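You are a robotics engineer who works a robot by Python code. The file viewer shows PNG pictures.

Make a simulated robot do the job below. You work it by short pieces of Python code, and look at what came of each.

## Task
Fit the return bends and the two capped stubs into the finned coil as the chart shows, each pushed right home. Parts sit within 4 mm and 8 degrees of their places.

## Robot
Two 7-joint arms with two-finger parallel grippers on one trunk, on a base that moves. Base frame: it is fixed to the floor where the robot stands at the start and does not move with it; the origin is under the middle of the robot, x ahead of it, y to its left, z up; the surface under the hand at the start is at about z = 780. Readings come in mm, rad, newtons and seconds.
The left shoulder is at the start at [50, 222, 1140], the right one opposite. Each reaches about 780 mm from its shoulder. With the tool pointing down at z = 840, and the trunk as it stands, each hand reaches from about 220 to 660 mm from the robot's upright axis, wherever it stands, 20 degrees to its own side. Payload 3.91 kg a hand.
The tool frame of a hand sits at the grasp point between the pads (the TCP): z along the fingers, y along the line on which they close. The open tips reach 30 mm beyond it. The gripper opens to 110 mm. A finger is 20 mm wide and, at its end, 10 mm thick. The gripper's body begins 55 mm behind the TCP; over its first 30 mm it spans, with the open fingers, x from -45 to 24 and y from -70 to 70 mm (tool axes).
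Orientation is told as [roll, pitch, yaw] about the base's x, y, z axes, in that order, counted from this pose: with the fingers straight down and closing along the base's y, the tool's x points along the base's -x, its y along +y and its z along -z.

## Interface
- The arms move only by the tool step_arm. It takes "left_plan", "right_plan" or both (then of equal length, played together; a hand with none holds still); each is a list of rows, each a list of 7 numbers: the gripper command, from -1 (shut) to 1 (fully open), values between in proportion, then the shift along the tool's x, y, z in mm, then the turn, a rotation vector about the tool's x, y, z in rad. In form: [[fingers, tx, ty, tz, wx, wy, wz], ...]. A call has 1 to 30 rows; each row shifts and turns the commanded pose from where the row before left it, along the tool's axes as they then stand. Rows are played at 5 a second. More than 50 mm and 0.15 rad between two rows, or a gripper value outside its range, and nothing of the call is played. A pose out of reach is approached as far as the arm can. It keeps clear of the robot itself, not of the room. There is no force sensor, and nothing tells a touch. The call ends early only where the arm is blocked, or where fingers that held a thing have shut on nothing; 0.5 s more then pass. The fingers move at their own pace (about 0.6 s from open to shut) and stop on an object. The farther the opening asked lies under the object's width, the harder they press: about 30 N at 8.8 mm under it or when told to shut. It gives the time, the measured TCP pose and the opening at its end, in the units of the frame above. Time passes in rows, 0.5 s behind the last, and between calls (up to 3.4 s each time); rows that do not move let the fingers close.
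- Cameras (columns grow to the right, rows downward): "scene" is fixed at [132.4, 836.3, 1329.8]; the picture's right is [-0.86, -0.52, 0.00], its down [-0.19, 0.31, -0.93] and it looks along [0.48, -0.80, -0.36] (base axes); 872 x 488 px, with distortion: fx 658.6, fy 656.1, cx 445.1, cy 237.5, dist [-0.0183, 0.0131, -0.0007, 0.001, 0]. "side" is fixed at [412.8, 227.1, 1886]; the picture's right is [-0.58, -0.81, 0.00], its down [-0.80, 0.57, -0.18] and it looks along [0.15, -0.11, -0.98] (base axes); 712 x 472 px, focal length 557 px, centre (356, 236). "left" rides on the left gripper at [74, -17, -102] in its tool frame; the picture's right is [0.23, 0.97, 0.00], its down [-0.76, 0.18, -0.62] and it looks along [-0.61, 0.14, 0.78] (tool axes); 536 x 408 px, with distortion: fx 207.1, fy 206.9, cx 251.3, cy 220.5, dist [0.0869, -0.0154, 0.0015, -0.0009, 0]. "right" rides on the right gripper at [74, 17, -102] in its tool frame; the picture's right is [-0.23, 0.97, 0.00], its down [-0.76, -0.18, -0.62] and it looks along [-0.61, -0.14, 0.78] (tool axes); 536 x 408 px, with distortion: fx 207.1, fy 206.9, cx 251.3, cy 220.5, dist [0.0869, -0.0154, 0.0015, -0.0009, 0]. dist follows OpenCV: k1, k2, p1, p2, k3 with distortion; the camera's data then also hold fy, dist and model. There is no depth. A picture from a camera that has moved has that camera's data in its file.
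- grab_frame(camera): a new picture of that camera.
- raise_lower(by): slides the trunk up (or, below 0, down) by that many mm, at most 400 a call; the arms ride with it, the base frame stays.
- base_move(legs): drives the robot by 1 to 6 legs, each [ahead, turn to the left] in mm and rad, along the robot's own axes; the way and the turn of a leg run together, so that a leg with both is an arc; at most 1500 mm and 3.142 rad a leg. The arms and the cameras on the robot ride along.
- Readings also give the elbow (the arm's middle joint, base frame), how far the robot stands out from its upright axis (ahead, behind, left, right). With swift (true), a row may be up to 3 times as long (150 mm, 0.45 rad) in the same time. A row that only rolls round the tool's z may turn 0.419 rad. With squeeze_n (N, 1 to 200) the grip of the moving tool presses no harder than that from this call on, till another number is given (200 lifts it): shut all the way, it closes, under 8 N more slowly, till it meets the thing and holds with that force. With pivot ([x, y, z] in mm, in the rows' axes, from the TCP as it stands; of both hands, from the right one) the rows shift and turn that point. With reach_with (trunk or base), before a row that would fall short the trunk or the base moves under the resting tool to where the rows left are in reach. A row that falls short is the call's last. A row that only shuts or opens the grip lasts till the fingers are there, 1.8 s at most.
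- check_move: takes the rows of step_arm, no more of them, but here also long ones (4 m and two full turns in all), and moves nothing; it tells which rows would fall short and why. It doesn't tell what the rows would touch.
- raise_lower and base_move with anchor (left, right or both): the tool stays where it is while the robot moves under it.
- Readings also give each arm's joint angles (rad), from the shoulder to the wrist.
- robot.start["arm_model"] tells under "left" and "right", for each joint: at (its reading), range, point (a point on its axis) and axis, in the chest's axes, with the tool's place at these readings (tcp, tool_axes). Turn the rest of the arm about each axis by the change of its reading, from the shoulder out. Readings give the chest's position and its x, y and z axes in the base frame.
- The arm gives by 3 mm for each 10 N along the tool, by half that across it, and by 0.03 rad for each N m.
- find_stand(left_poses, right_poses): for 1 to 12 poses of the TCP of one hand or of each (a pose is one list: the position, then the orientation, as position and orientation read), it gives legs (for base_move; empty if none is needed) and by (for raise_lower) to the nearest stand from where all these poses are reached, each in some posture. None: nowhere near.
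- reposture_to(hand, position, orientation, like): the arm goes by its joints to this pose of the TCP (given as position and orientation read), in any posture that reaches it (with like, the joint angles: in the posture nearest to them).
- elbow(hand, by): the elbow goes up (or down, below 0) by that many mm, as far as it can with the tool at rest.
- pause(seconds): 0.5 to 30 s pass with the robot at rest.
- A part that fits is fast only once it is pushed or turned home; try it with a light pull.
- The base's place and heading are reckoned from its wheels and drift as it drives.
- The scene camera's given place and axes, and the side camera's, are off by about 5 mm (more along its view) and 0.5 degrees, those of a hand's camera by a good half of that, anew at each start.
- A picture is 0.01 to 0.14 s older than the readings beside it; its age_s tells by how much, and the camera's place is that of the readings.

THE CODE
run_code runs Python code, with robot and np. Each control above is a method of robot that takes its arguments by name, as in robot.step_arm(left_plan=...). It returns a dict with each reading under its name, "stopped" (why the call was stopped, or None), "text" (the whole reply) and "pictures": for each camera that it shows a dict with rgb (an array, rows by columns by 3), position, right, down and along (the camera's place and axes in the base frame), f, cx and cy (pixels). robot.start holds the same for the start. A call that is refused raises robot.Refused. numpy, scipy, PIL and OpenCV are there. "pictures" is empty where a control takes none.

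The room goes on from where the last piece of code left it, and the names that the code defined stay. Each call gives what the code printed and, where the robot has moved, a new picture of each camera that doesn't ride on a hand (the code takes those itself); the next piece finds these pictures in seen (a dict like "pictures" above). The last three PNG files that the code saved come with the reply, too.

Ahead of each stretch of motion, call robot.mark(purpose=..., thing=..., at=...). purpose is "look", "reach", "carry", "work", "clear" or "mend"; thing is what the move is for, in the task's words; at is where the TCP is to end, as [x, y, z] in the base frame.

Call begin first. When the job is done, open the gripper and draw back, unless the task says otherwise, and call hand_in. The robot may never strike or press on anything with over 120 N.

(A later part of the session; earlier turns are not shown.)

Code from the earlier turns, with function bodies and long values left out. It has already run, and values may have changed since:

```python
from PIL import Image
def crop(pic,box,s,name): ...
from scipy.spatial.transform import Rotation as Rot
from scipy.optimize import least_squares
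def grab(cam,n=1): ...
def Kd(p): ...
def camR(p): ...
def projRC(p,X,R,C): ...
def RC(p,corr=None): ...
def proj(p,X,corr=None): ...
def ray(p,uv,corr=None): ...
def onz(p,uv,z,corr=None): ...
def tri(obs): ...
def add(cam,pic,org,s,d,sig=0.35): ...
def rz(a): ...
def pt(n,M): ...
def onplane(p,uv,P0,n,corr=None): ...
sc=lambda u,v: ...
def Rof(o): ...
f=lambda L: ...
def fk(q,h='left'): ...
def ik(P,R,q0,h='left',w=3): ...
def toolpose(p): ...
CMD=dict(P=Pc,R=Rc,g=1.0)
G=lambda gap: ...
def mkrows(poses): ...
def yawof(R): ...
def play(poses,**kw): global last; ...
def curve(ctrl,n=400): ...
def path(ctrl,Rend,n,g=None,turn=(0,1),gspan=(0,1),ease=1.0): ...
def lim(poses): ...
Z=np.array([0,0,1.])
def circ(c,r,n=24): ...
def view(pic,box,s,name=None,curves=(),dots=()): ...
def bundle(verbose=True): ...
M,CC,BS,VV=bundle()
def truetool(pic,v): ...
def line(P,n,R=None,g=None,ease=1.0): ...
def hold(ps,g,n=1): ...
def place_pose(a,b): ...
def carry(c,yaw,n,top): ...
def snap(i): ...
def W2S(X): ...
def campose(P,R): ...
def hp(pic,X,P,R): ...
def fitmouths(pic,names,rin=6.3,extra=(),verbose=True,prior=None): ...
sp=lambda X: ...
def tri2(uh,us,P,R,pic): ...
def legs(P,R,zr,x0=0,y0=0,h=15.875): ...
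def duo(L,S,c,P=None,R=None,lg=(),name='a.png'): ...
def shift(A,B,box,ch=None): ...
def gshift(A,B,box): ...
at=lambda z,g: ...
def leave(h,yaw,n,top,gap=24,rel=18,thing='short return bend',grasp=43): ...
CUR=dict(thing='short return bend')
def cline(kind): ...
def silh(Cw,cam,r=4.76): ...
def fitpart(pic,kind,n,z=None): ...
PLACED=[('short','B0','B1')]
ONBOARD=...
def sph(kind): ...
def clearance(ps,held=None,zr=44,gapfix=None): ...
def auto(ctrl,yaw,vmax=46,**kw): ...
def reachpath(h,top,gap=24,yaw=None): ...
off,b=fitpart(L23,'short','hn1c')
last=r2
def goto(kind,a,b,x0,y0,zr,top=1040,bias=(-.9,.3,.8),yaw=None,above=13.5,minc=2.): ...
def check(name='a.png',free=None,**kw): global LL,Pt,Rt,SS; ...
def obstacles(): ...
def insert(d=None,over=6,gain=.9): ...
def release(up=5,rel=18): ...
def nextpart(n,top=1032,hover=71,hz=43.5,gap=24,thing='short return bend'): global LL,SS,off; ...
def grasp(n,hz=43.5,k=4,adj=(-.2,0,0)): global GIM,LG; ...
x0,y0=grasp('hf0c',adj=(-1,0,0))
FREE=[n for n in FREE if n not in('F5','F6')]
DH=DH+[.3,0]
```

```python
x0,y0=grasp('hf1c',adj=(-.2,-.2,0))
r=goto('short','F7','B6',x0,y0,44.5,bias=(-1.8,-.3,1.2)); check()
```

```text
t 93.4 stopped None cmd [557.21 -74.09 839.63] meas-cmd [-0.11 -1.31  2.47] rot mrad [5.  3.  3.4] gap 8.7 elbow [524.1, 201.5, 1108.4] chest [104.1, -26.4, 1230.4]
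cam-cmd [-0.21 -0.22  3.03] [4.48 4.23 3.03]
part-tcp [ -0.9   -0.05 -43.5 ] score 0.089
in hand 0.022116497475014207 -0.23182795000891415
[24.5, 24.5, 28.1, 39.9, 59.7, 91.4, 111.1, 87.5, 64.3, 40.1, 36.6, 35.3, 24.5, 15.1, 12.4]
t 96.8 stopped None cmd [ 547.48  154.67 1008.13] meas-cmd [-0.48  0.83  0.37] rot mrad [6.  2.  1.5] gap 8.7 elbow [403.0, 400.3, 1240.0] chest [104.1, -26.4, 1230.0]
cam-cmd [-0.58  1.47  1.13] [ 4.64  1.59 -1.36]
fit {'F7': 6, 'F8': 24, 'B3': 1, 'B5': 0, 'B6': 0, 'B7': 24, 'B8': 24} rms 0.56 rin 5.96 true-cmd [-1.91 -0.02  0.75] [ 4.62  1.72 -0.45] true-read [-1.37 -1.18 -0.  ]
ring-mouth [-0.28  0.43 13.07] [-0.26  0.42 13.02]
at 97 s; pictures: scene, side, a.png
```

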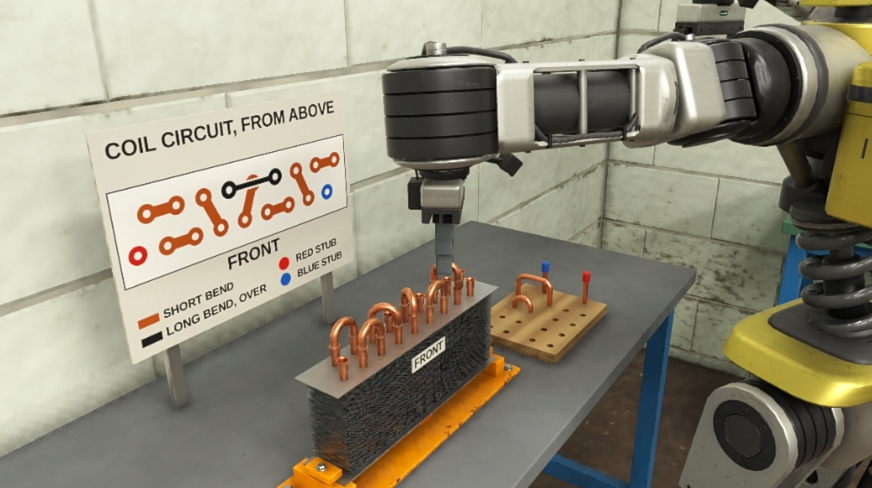

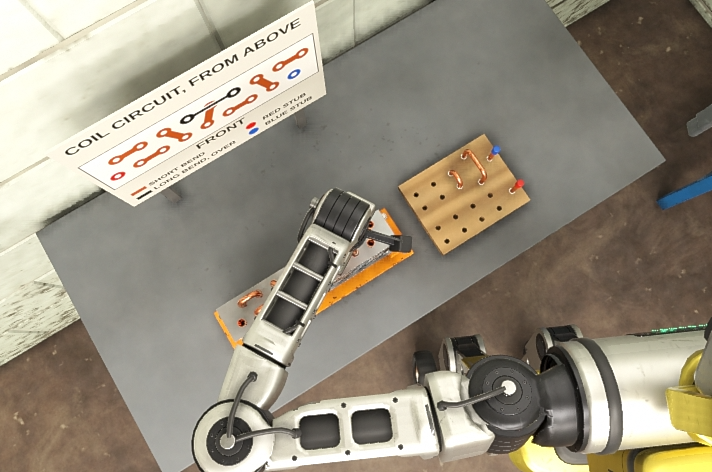

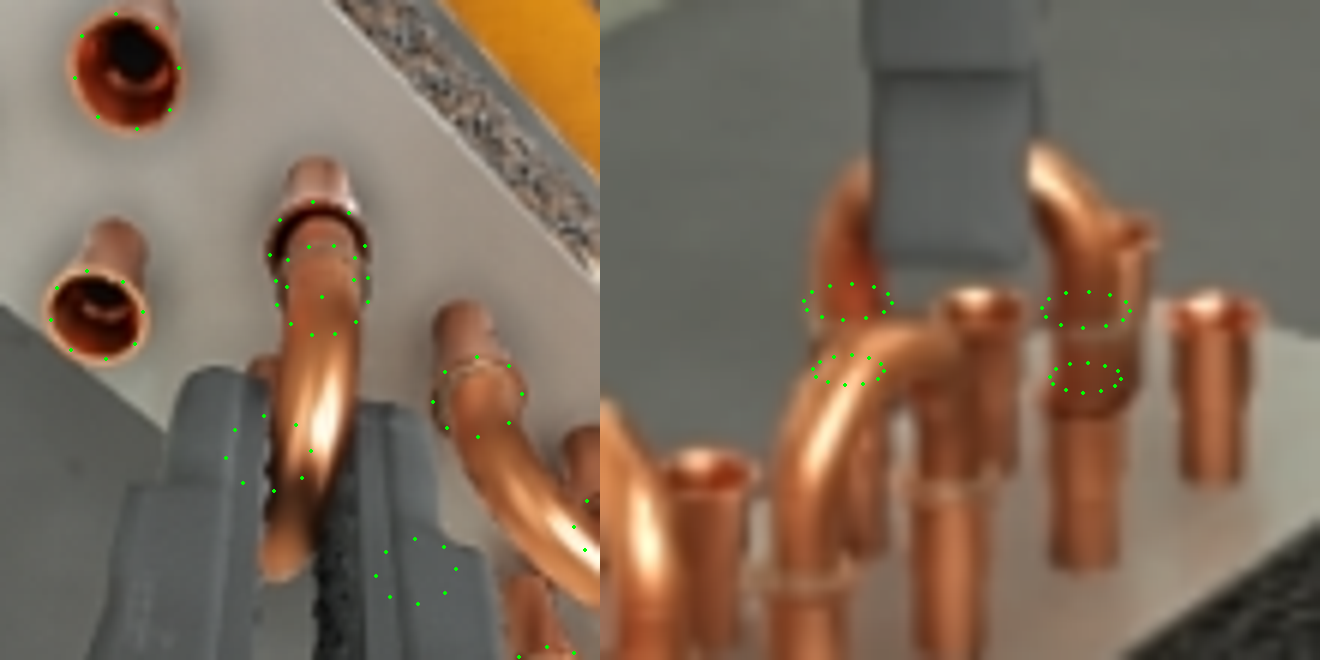

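```python
CUR['zr']=45.6; CUR['x0']-=.4; CUR['err'][2]-=1.1
r=insert(d=(0,-.2),over=5.5); FREE=[n for n in FREE if n not in('F7','B6')]; check()
```

```text
t 98.1 stopped None cmd [547.48 154.47 990.69] meas-cmd [-0.08  0.43  6.51] rot mrad [ 7.  -2.   0.5] gap 8.7 elbow [408.3, 399.8, 1236.3] chest [102.6, -27.9, 1229.3]
cam-cmd [-0.63  0.9   7.13] [ 5.87 -1.44 -0.03]
fit {'F8': 24, 'B3': 0, 'B5': 0, 'B7': 24, 'B8': 24} rms 0.54 rin 5.95 true-cmd [-1.24 -1.16  6.89] [ 5.42 -1.33  0.68] true-read [-0.89 -1.83  0.07]
ring-mouth [ 0.86 -0.64  0.62] [ 0.86 -0.62  0.66]
at 98 s; pictures: scene, side, a.png
```

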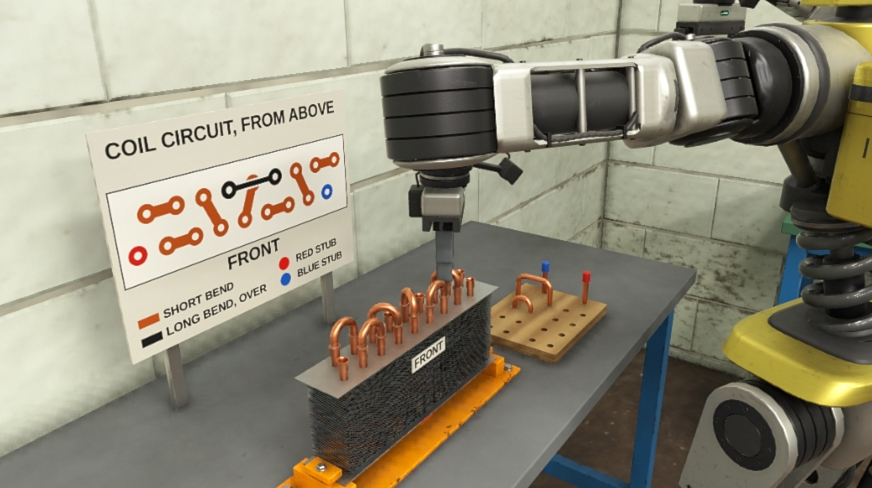

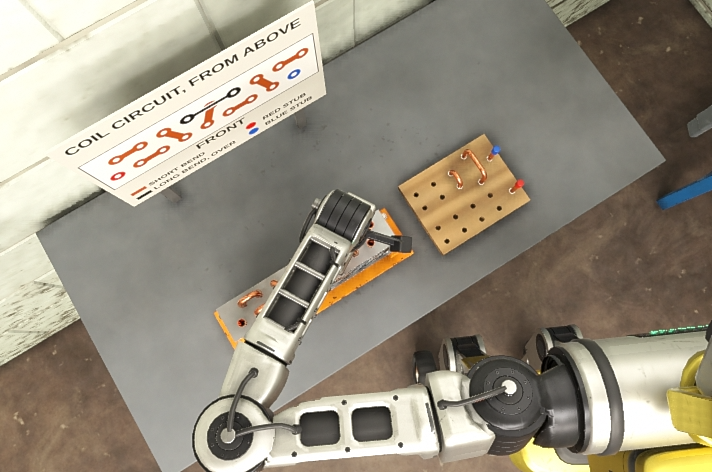

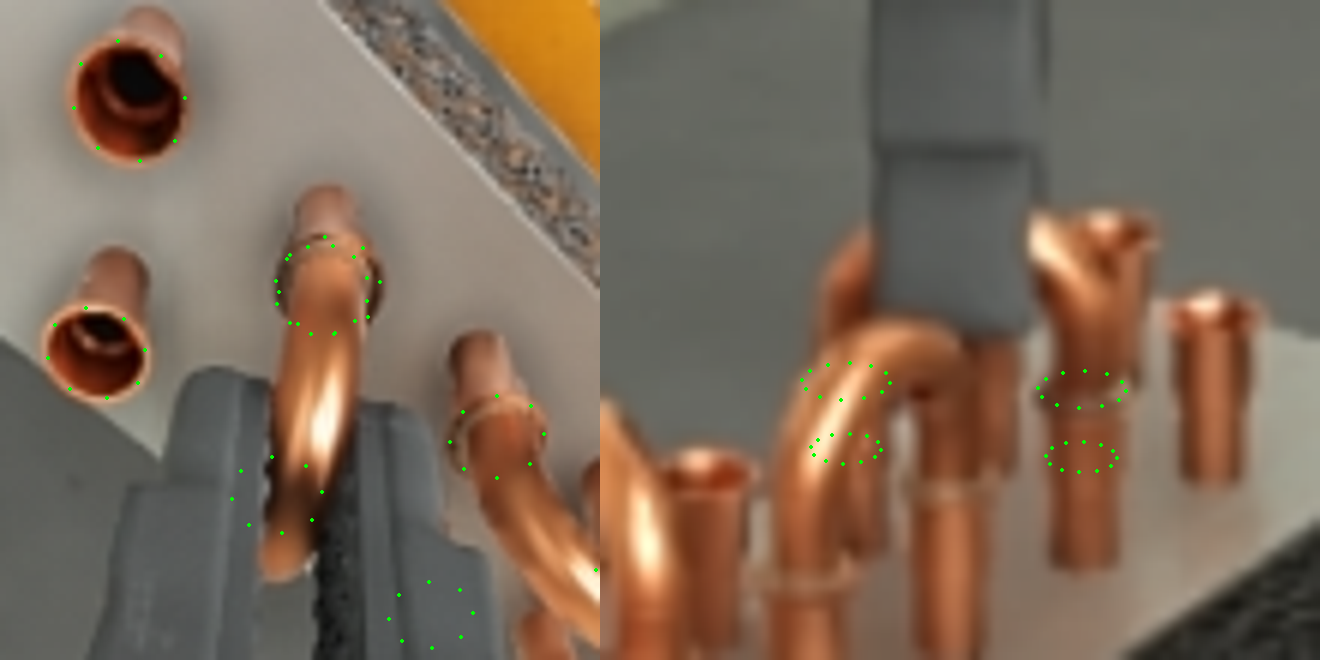

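```python
PLACED.append(('short','F7','B6'))
def nextpart(n,top=1032,hover=71,hz=43.5,gap=24,thing='short return bend',bias=(.5,1,-.5),yaw=None):
    global LL,SS,off
    ps=reachpath(pt(n,M)+Z*hover+bias,top,gap,yaw); cl=clearance(ps); print(cl); assert min(cl)>1.5
    t=robot.check_move(left_plan=mkrows(ps))['text']; assert t.startswith('every'),t
    CUR['thing']=thing; robot.mark(purpose='reach',thing=thing,at=[float(v) for v in pt(n,M)+Z*hz])
    r=play(ps); LL=snap('x'); SS=grab('scene',4)
    off,b=fitpart(LL,ONBOARD[n],n); u,v=sp(CUR['c']+Z*12)[0].astype(int)
    Image.fromarray(np.hstack([b,view(SS,(u-50,v-37,u+50,v+38),8)])).save('a.png')
release(4.5); nextpart('hf2c')
```

```text
t 99.0 stopped None cmd [547.48 154.47 995.19] meas-cmd [ 0.42 -0.07  2.61] rot mrad [ 1.  -3.  -0.5] gap 17.8 elbow [405.9, 401.8, 1237.4] chest [104.1, -28.6, 1230.0]
[3.7, 3.7, 8.9, 20.5, 34.9, 53.1, 70.1, 95.0, 120.5, 104.4, 68.2, 39.2, 20.9, 16.4, 14.7]
t 102.5 stopped None cmd [ 553.97 -116.61  867.37] meas-cmd [-1.27 -0.89 -0.07] rot mrad [-3.  -1.   2.4] gap 24.1 elbow [533.7, 166.1, 1115.1] chest [104.0, -28.6, 1230.0]
cam-cmd [-2.86  0.6   0.98] [-2.16  0.1   0.57]
part-tcp [  1.41   0.39 -70.94] score 0.079
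at 102 s; pictures: scene, side, a.png
```

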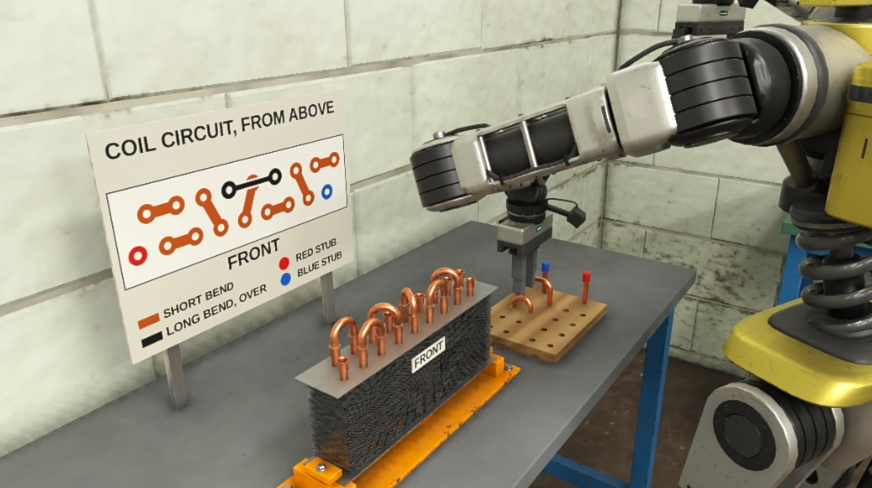

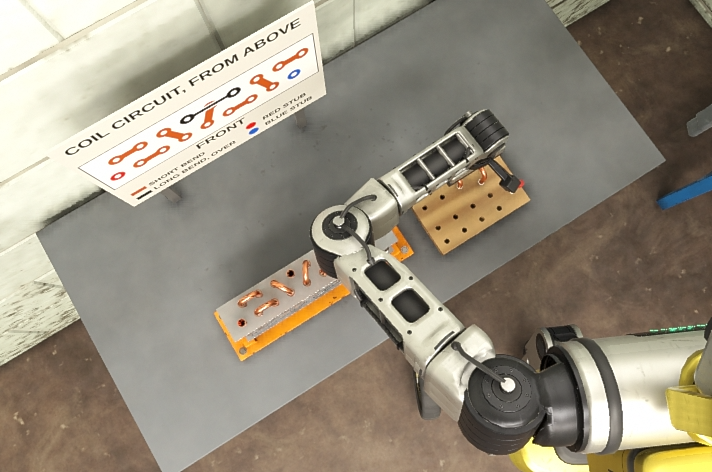

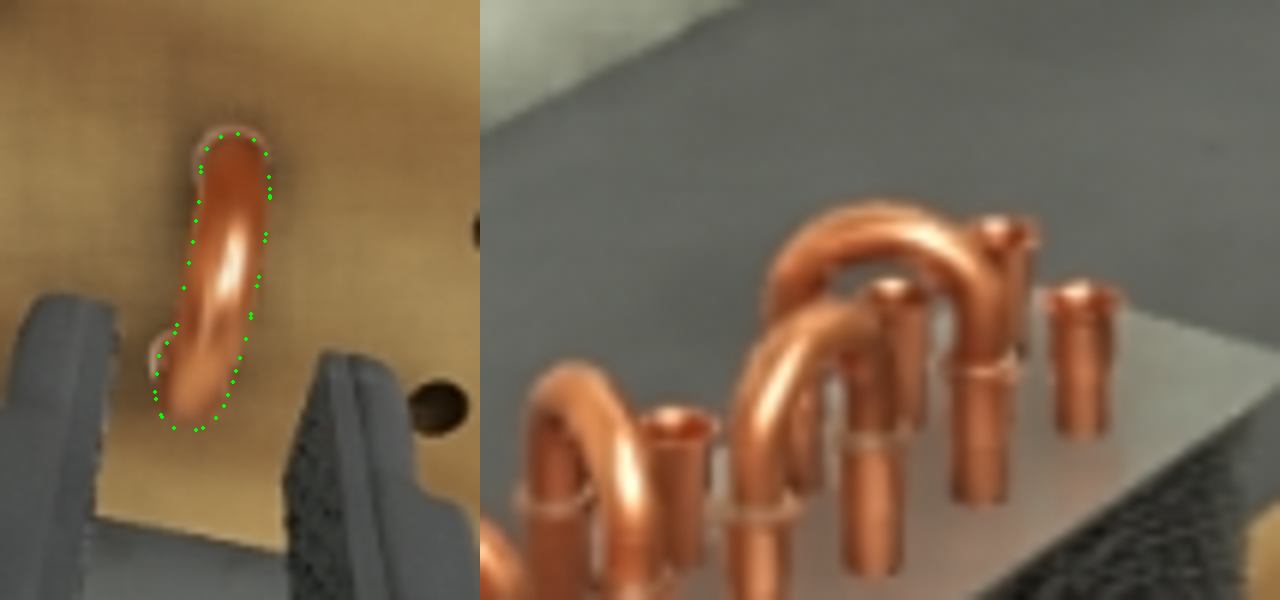

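```python
def goto(kind,a,b,x0,y0,zr,top=1040,bias=(-.9,.3,.8),yaw=None,above=13.5,minc=2.,turn=(.2,.9),dry=False,fin=14):
    c_,y_=place_pose(a,b); y_=y_ if yaw is None else yaw; R=Rof([0,0,y_])
    CUR.update(kind=kind,a=a,b=b,x0=x0,y0=y0,zr=zr,c=c_)
    e=c_+Z*above-R@[x0,y0,zr]-bias; s=CMD['P']
    ctrl=[s+Z*40,np.r_[s[:2],top-90],np.r_[s[:2]+.12*(e-s)[:2],top+5],np.r_[e[:2]+.2*(s-e)[:2],top+5],np.r_[e[:2],top+3],e+Z*fin,e]
    ps=auto(ctrl,y_,vmax=44,turn=turn); cl=clearance(ps,kind,zr,gapfix=last['left_finger_gap']); print(cl)
    if dry: return ps
    assert min(cl)>minc
    t=robot.check_move(left_plan=mkrows(ps))['text']; assert t.startswith('every'),t
    robot.mark(purpose='carry',thing=CUR['thing'],at=[float(v) for v in e-Z*(above-1)])
    return play(ps)
def zest(): return (last['left_position'][2]+toolpose(LG)[0][2]-.6+.5*(CMD['P'][2]+.8))/2.5-M['bz']
x0,y0=grasp('hf2c',adj=(-.5,0,0)); dz=zest()-43.5; print(dz)
r=goto('short','B7','B8',x0-.45*dz,y0,44.5+dz,top=1036,bias=(-.9,-.9,1.0)); check()
```

```text
t 104.1 stopped None cmd [ 554.88 -116.22  839.93] meas-cmd [-1.78 -0.98  0.47] rot mrad [-3.  -1.   2.4] gap 8.8 elbow [526.6, 162.0, 1102.7] chest [104.0, -28.6, 1230.0]
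cam-cmd [-1.56 -1.53  1.36] [-1.39  1.11  0.17]
part-tcp [ -0.27   0.23 -43.5 ] score 0.086
in hand -0.5868827109682146 0.08526187394550164
0.21307013438661215
[19.4, 19.4, 21.2, 24.4, 28.0, 36.5, 51.4, 75.0, 102.8, 129.0, 104.5, 80.9, 63.2, 56.2, 43.3, 33.4, 17.8, 16.8, 16.8, 16.8]
t 108.6 stopped None cmd [ 557.88  115.29 1008.55] meas-cmd [1.02 1.41 1.75] rot mrad [1.  4.  2.9] gap 8.8 elbow [437.9, 378.5, 1224.8] chest [104.0, -28.6, 1230.3]
cam-cmd [-1.28  0.87  2.52] [2.45 3.77 1.68]
fit {'F8': 24, 'B5': 24, 'B7': 0, 'B8': 0} rms 0.47 rin 5.97 true-cmd [-0.22  1.67  1.92] [2.33 3.55 3.42] true-read [-0.09  0.53 -0.21]
ring-mouth [ 0.75  2.73 14.48] [ 0.85  2.71 14.36]
at 109 s; pictures: scene, side, a.png
```

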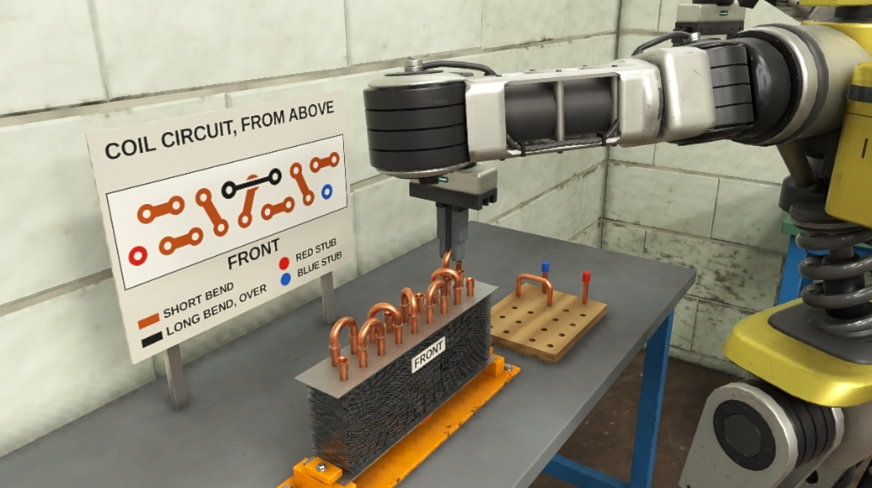

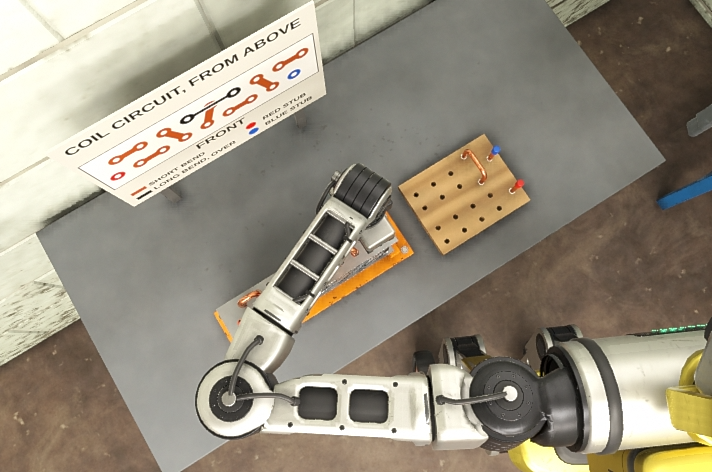

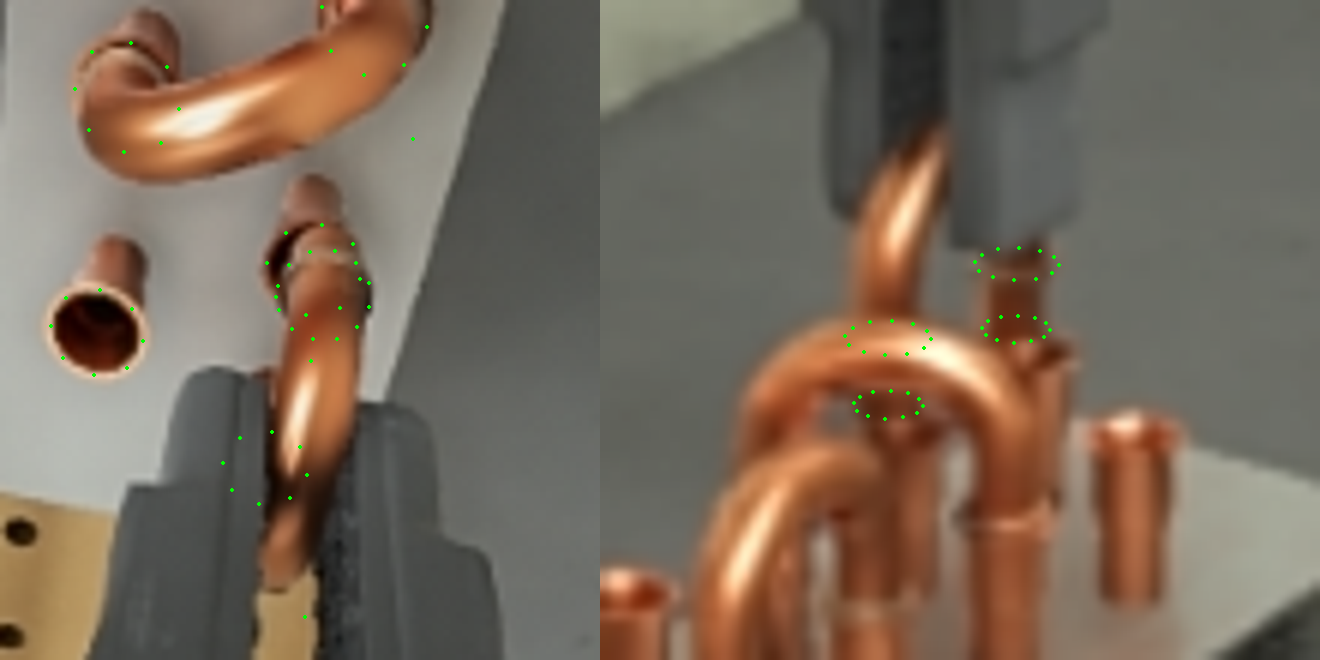

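```python
r=play(line(CMD['P']+[-.8,-2.2,-3],2)); check()
```

```text
t 109.3 stopped None cmd [ 557.08  113.09 1005.55] meas-cmd [1.32 0.51 1.75] rot mrad [1.  4.  2.9] gap 8.8 elbow [442.2, 377.1, 1221.8] chest [104.1, -28.6, 1230.3]
cam-cmd [-0.43 -0.31  2.89] [2.34 2.71 3.94]
fit {'F8': 24, 'B5': 24, 'B7': 3, 'B8': 0} rms 0.4 rin 6.0 true-cmd [0.13 0.97 1.73] [2.35 2.66 5.14] true-read [-0.32  0.87 -0.59]
ring-mouth [ 0.26 -0.21 11.28] [ 0.43 -0.23 11.19]
at 109 s; pictures: scene, side, a.png
```

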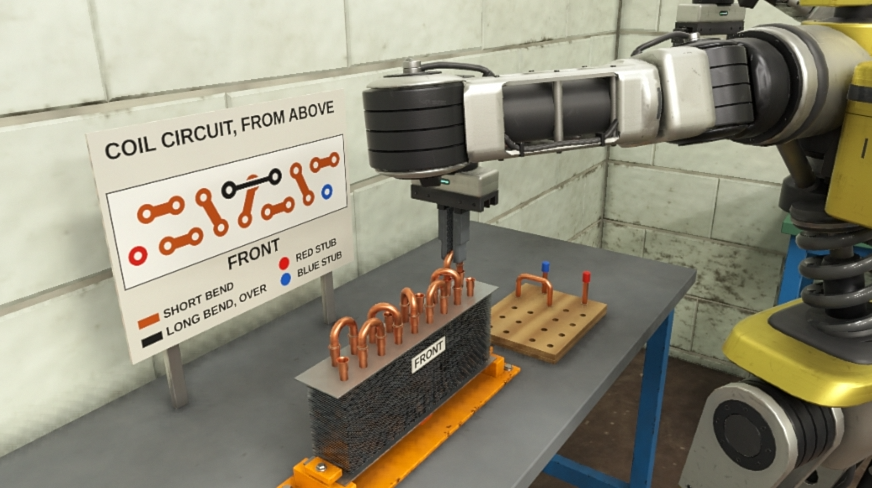

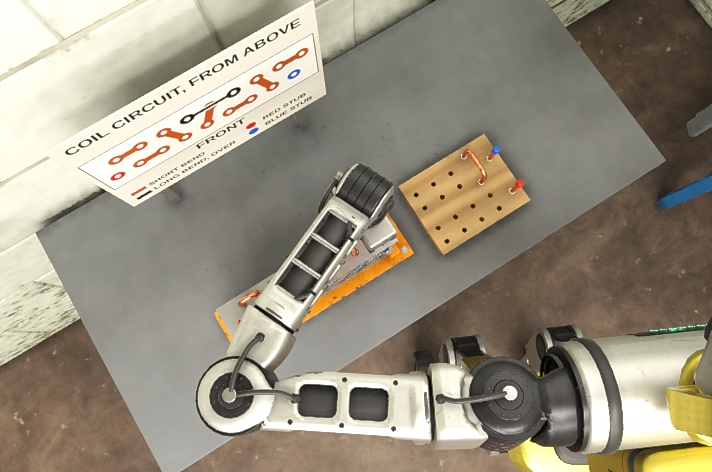

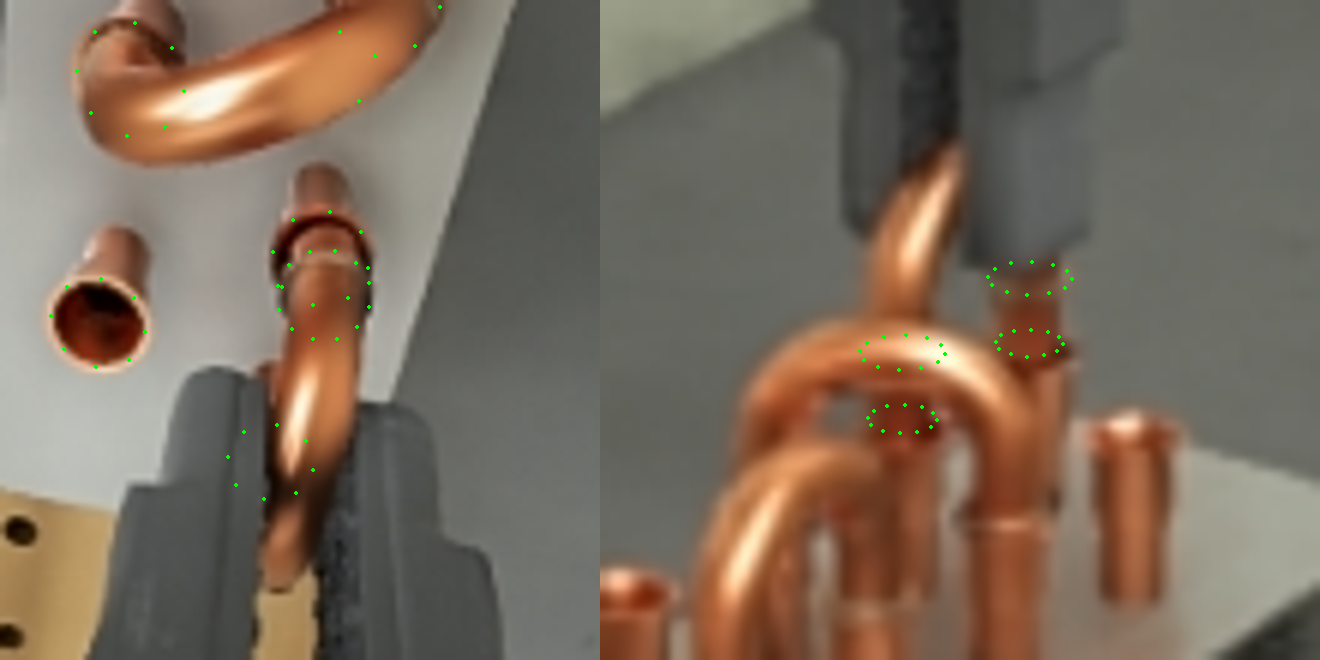

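```python
r=insert(d=(-.4,.1),over=5.5); FREE=[n for n in FREE if n not in('B7','B8')]; check()
```

```text
t 110.7 stopped None cmd [556.68 113.19 988.81] meas-cmd [-0.38  0.81  7.99] rot mrad [10.   1.   1.9] gap 8.8 elbow [439.6, 376.7, 1220.3] chest [102.7, -27.6, 1229.4]
cam-cmd [-0.52 -1.04  9.49] [10.43  1.13  2.52]
fit {'F8': 24, 'B5': 24} rms 0.46 rin 5.98 true-cmd [-0.6   0.78  7.86] [10.41  0.91  3.53] true-read [-0.15  0.89 -0.88]
ring-mouth [-0.48 -0.4   0.64] [-0.37 -0.42  0.62]
at 111 s; pictures: scene, side, a.png
```

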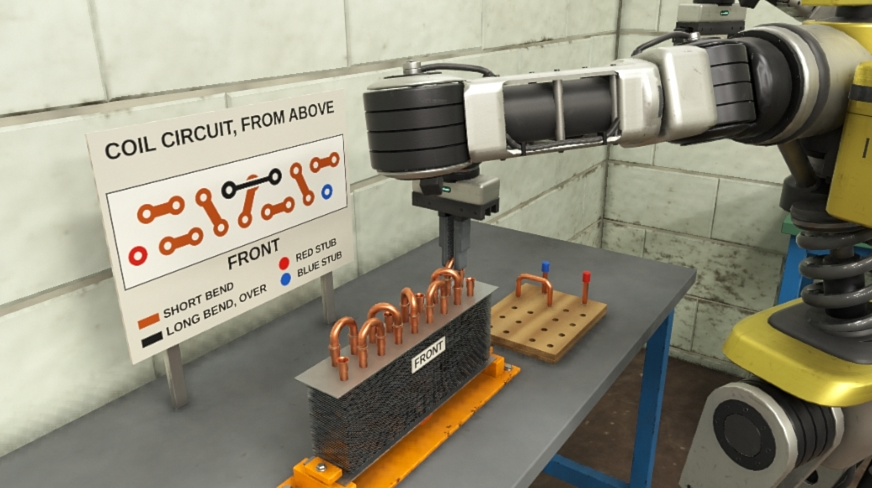

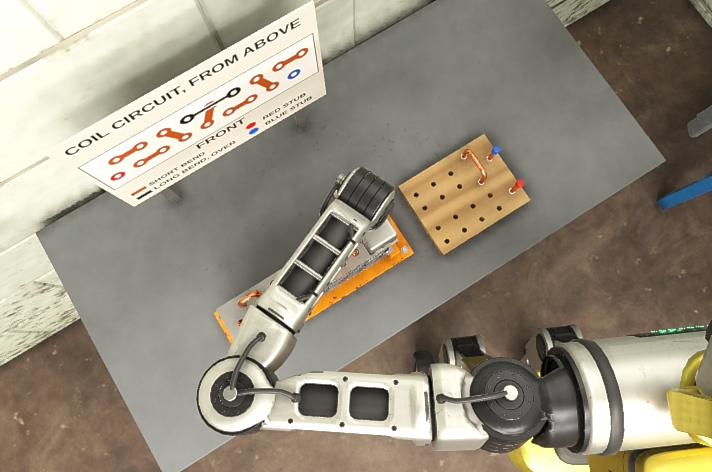

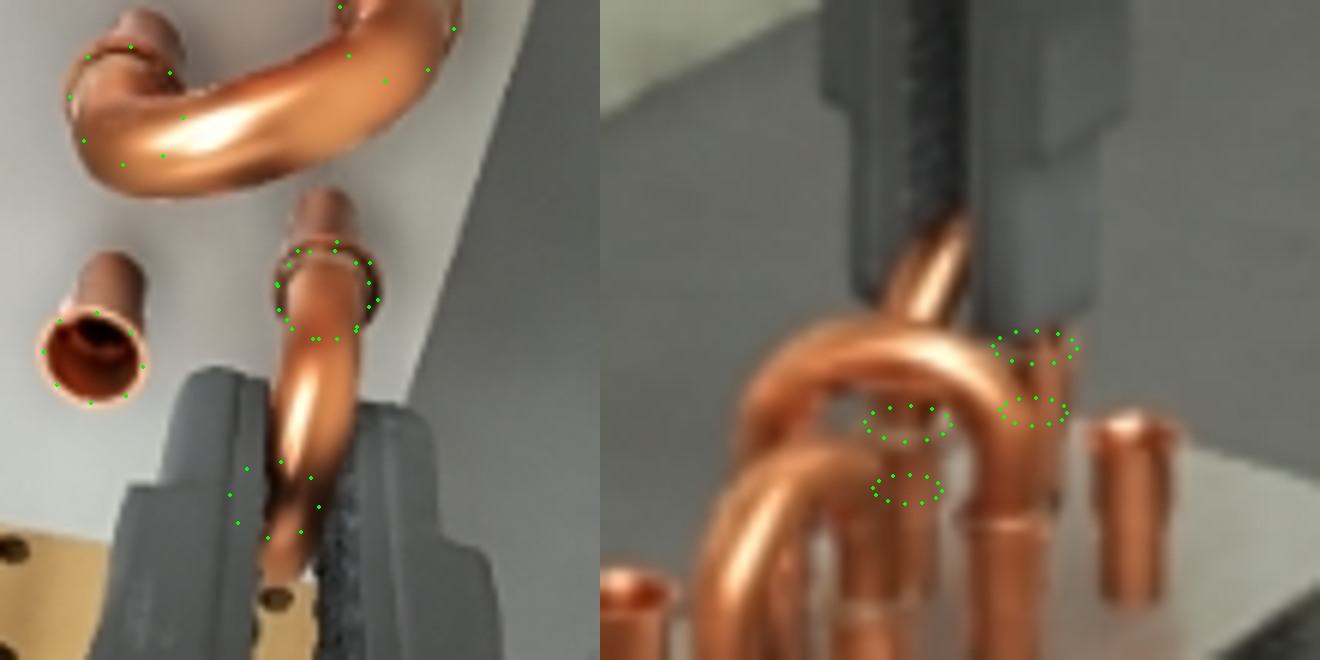

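```python
PLACED.append(('short','B7','B8'))
release(5); nextpart('hf3c',hover=93,hz=67,thing='long return bend')
view(LL,(190,100,320,245),7,'b.png')
```

```text
t 111.4 stopped None cmd [556.68 113.19 993.81] meas-cmd [-1.38 -0.09  1.79] rot mrad [ 3.  -2.   2.9] gap 17.9 elbow [440.0, 375.8, 1219.3] chest [103.8, -28.7, 1230.3]
[3.9, 3.9, 3.9, 11.9, 21.4, 30.3, 47.0, 68.7, 92.9, 112.8, 134.5, 144.9, 120.6, 93.5, 68.7, 47.7, 31.3, 20.3, 15.4, 14.4]
t 115.9 stopped None cmd [ 551.34 -158.65  889.37] meas-cmd [-0.54 -1.65  0.93] rot mrad [ 4.   0.  -2.6] gap 23.5 elbow [536.2, 123.5, 1120.4] chest [104.0, -28.7, 1230.5]
cam-cmd [-0.45 -0.69  2.35] [ 2.59 -0.99 -2.27]
part-tcp [  0.45   1.09 -93.73] score 0.08
at 116 s; pictures: scene, side, a.png, b.png
```

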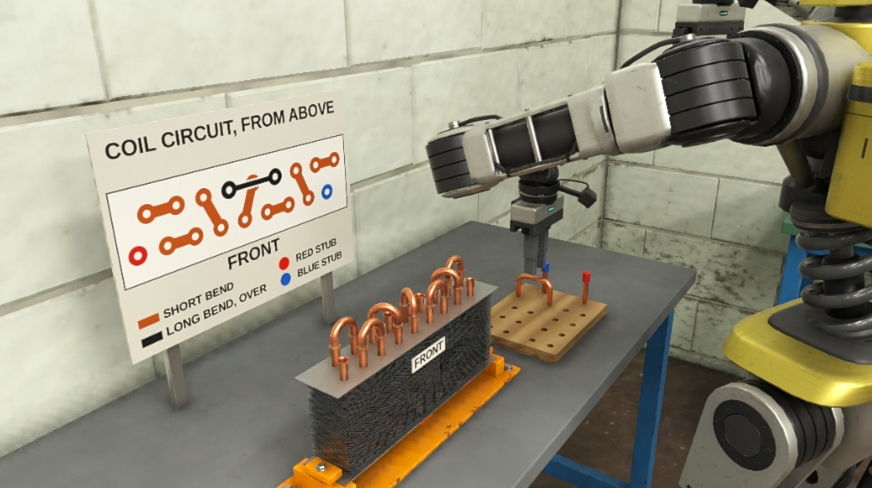

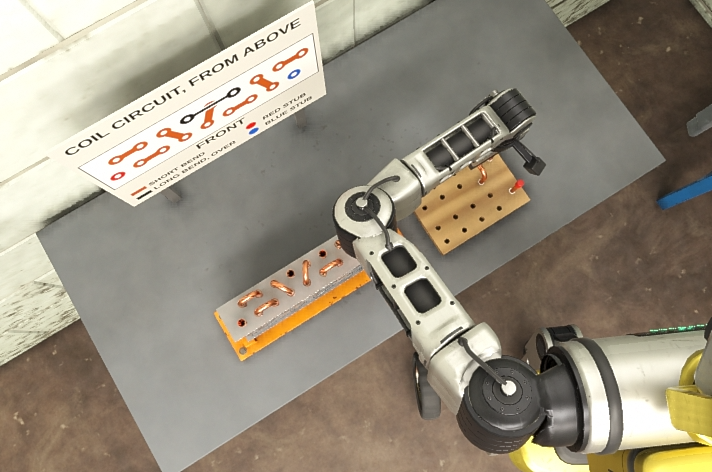

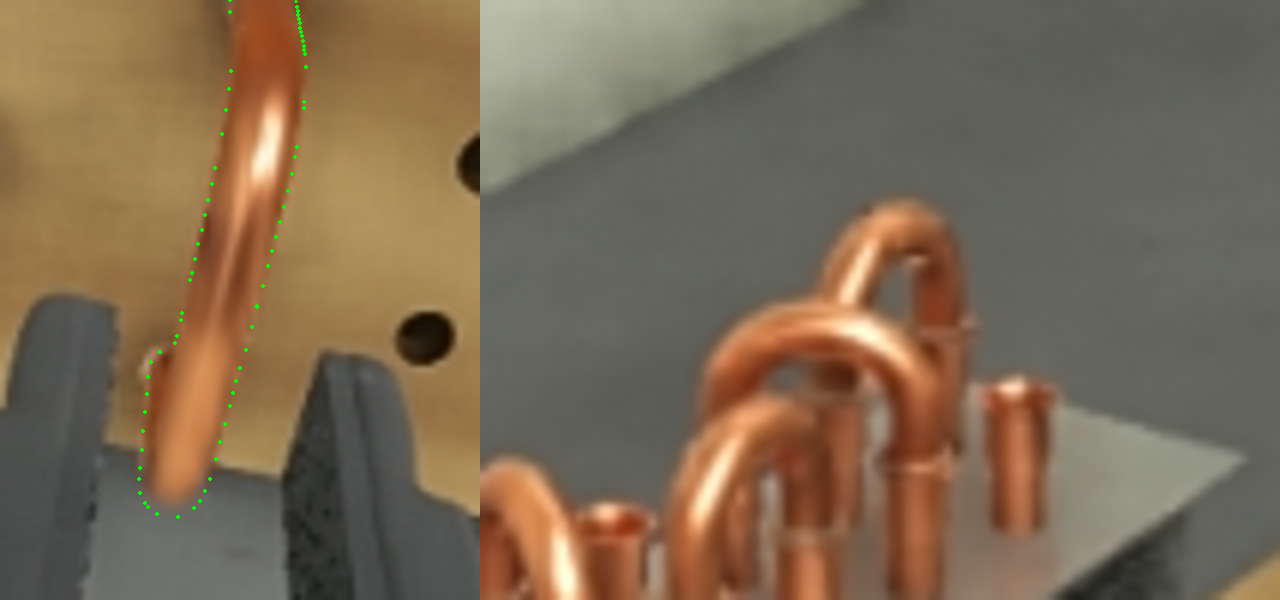

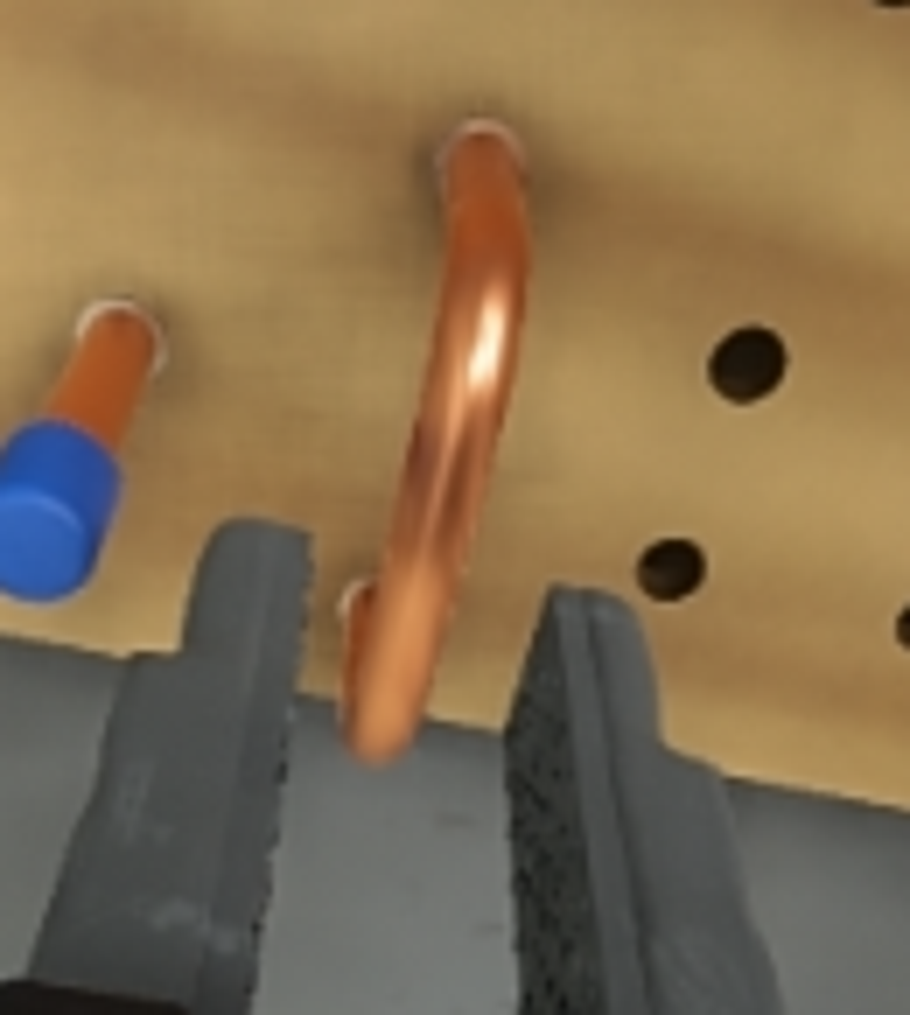

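```python
_cl=cline
def cline(kind):
    if kind!='long': return _cl(kind)
    a=np.linspace(0,np.pi/2,13); h=31.75; rb=15.875; z0=45.8-rb
    L=np.r_[[[-h,0,z] for z in np.arange(1.5,z0-1,2)],np.c_[-h+rb-rb*np.cos(a),0*a,z0+rb*np.sin(a)],[[x,0,z0+rb] for x in np.arange(-h+rb+2,-.5,2)]]
    return np.r_[L,L[::-1]*[-1,1,1]]
off,_=fitpart(LL,'long','hf3c')
x0,y0=grasp('hf3c',hz=66.5,adj=(-.3,-.2,0)); dz=zest()-66.5; print(dz)
ps=goto('long','B3','B5',x0-.3*dz,y0,67.5+dz,top=1082,bias=(-.6,.2,1.6),fin=28,dry=True)
r=goto('long','B3','B5',x0-.3*dz,y0,67.5+dz,top=1082,bias=(-.6,.2,1.6),fin=28,minc=6,above=14.5)
LL=snap('x'); SS=grab('scene',4)
view(LL,(150,0,350,240),5,'a.png')
u,v=sp(CUR['c']+Z*20)[0].astype(int); view(SS,(u-45,v-45,u+45,v+40),11,'b.png')
```

```text
part-tcp [  0.57   1.14 -93.73] score 0.083
t 117.4 stopped None cmd [ 551.61 -157.72  862.15] meas-cmd [ 0.49 -0.38  0.75] rot mrad [ 4.   0.  -4.6] gap 8.2 elbow [531.1, 120.1, 1109.8] chest [104.0, -28.7, 1230.5]
cam-cmd [ 0.31 -1.33 -0.04] [ 2.22  1.79 -3.44]
part-tcp [ -0.23   0.13 -66.5 ] score 0.089
in hand -0.6310924481613491 -0.010371396429234334
-1.0195621283613718
[18.6, 20.9, 22.8, 27.6, 42.3, 50.0, 73.8, 106.9, 142.3, 123.4, 89.0, 52.5, 30.8, 28.6, 27.6, 29.9, 25.6, 20.4, 17.8, 18.1, 16.7]
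[18.6, 20.9, 22.8, 27.5, 42.3, 50.0, 73.7, 106.7, 142.1, 123.6, 89.4, 52.8, 30.9, 28.8, 27.6, 30.1, 25.7, 20.8, 17.8, 18.1, 17.7]
t 122.1 stopped None cmd [ 564.55  224.69 1030.71] meas-cmd [ 1.25 -0.29  0.79] rot mrad [-1.   2.  -0.1] gap 8.2 elbow [355.9, 420.9, 1251.0] chest [103.9, -28.7, 1230.1]
cam-cmd [ 0.18 -1.25  1.63] [-0.67  3.3   2.32]
at 122 s; pictures: scene, side, a.png, b.png
```

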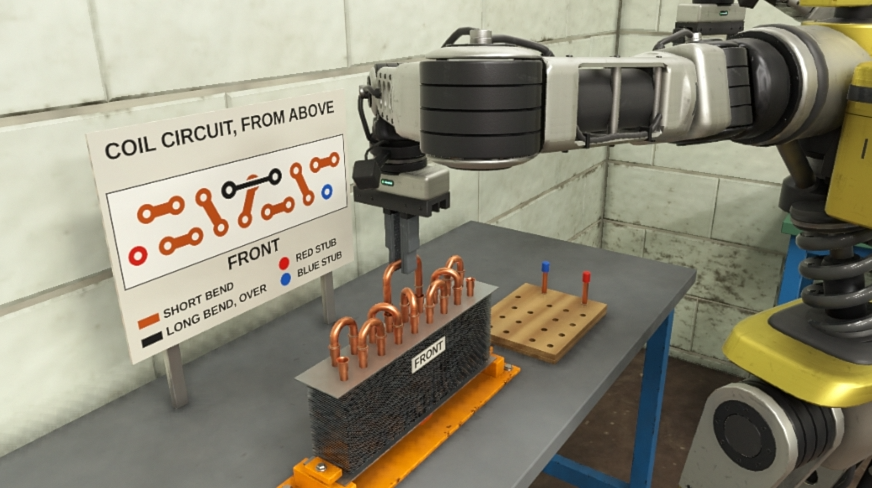

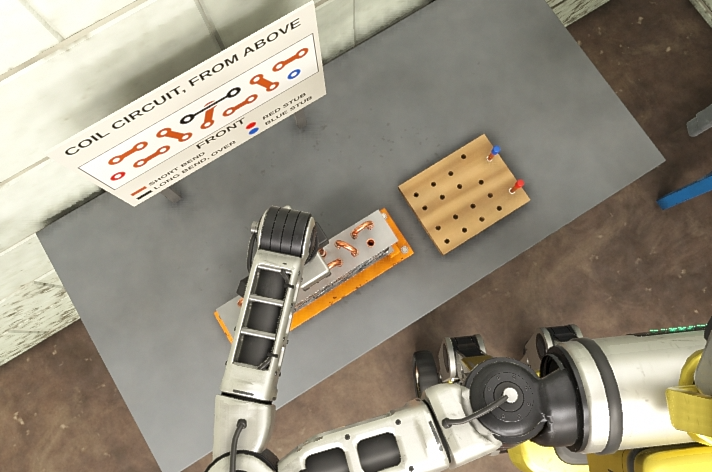

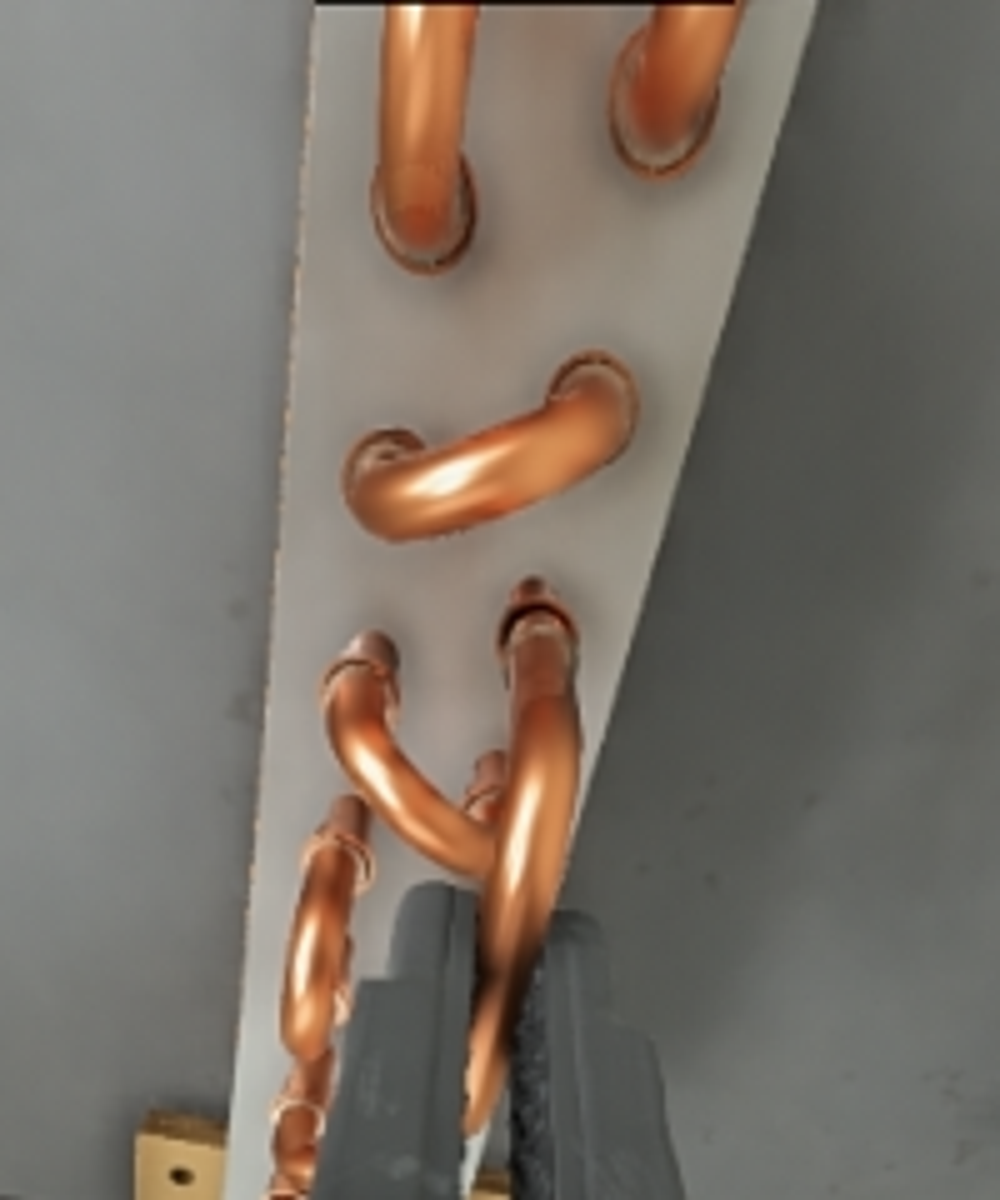

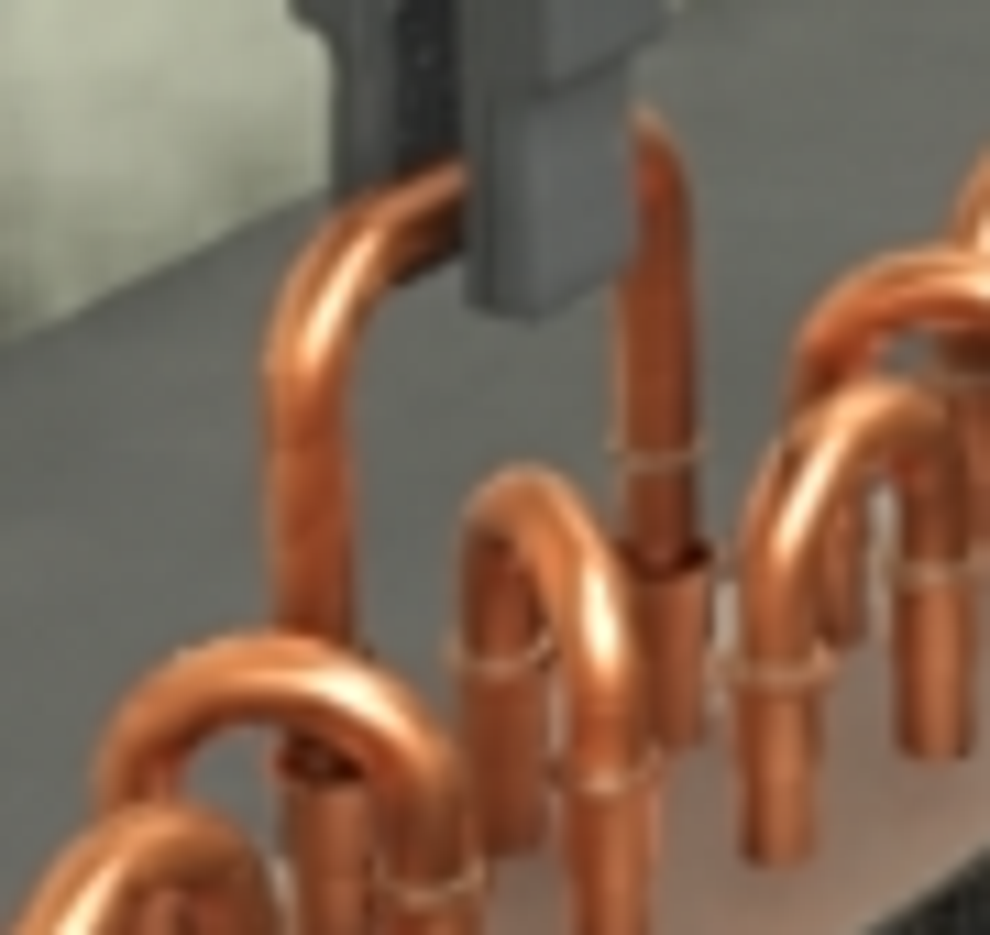

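```python
def fitpts(pic,extra):
    Pa,Ra=toolpose(pic); P0=(Pa+np.array(last['left_position']))/2+[-.7,.3,-.3]
    pose=lambda x:(P0+x[:3],Rot.from_rotvec(x[3:6]).as_matrix()@Ra)
    s=least_squares(lambda x:np.r_[np.ravel([(hp(pic,pt(n,M),*pose(x))[0]-u)/.4 for n,u in extra]),x[:3]/[1.2,1.2,.8],x[3:]/.002],np.zeros(6),x_scale='jac')
    P,R=pose(s.x); print('res',s.fun[:2*len(extra)],'true-cmd',P-CMD['P'],1000*(yawof(R)-yawof(CMD['R']))); return P,R
ex=[(n,np.array(u)/5+(150,0)) for n,u in dict(F2=(423,206),B1=(664,104),B2=(593,399),F3=(386,477),B3=(538,637),F4=(360,693)).items()]
Pt,Rt=fitpts(LL,ex); C=CUR
print([Pt+Rt@[C['x0']+s*31.75,C['y0'],C['zr']]-pt(n,M) for s,n in((1,'B3'),(-1,'B5'))])
lg=legs(Pt,Rt,C['zr'],C['x0'],C['y0'],31.75)
a=view(LL,(240,108,276,148),14);b=view(LL,(240,108,276,148),14,dots=list(hp(LL,lg[0],Pt,Rt))+list(hp(LL,circ(pt('B3',M),7.2,12),Pt,Rt)))
Image.fromarray(np.hstack([a,b])).save('a.png')
view(SS,(375,268,435,328),14,'b.png',dots=[q for k in lg for q in sp(k)]+[q for n in('B3','B5') for q in sp(circ(pt(n,M),7.2,6))])
```

```text
res [ 1.01 -2.57 -1.16 -2.82 -1.33  4.24  1.55  2.35 -0.49  0.07  0.59  0.3 ] true-cmd [ 0.09 -0.28  2.94] [-0.77  4.19  3.38]
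[array([ 0.55, -0.18, 15.97]), array([ 0.76, -0.22, 15.71])]
at 122 s; pictures: a.png, b.png
```

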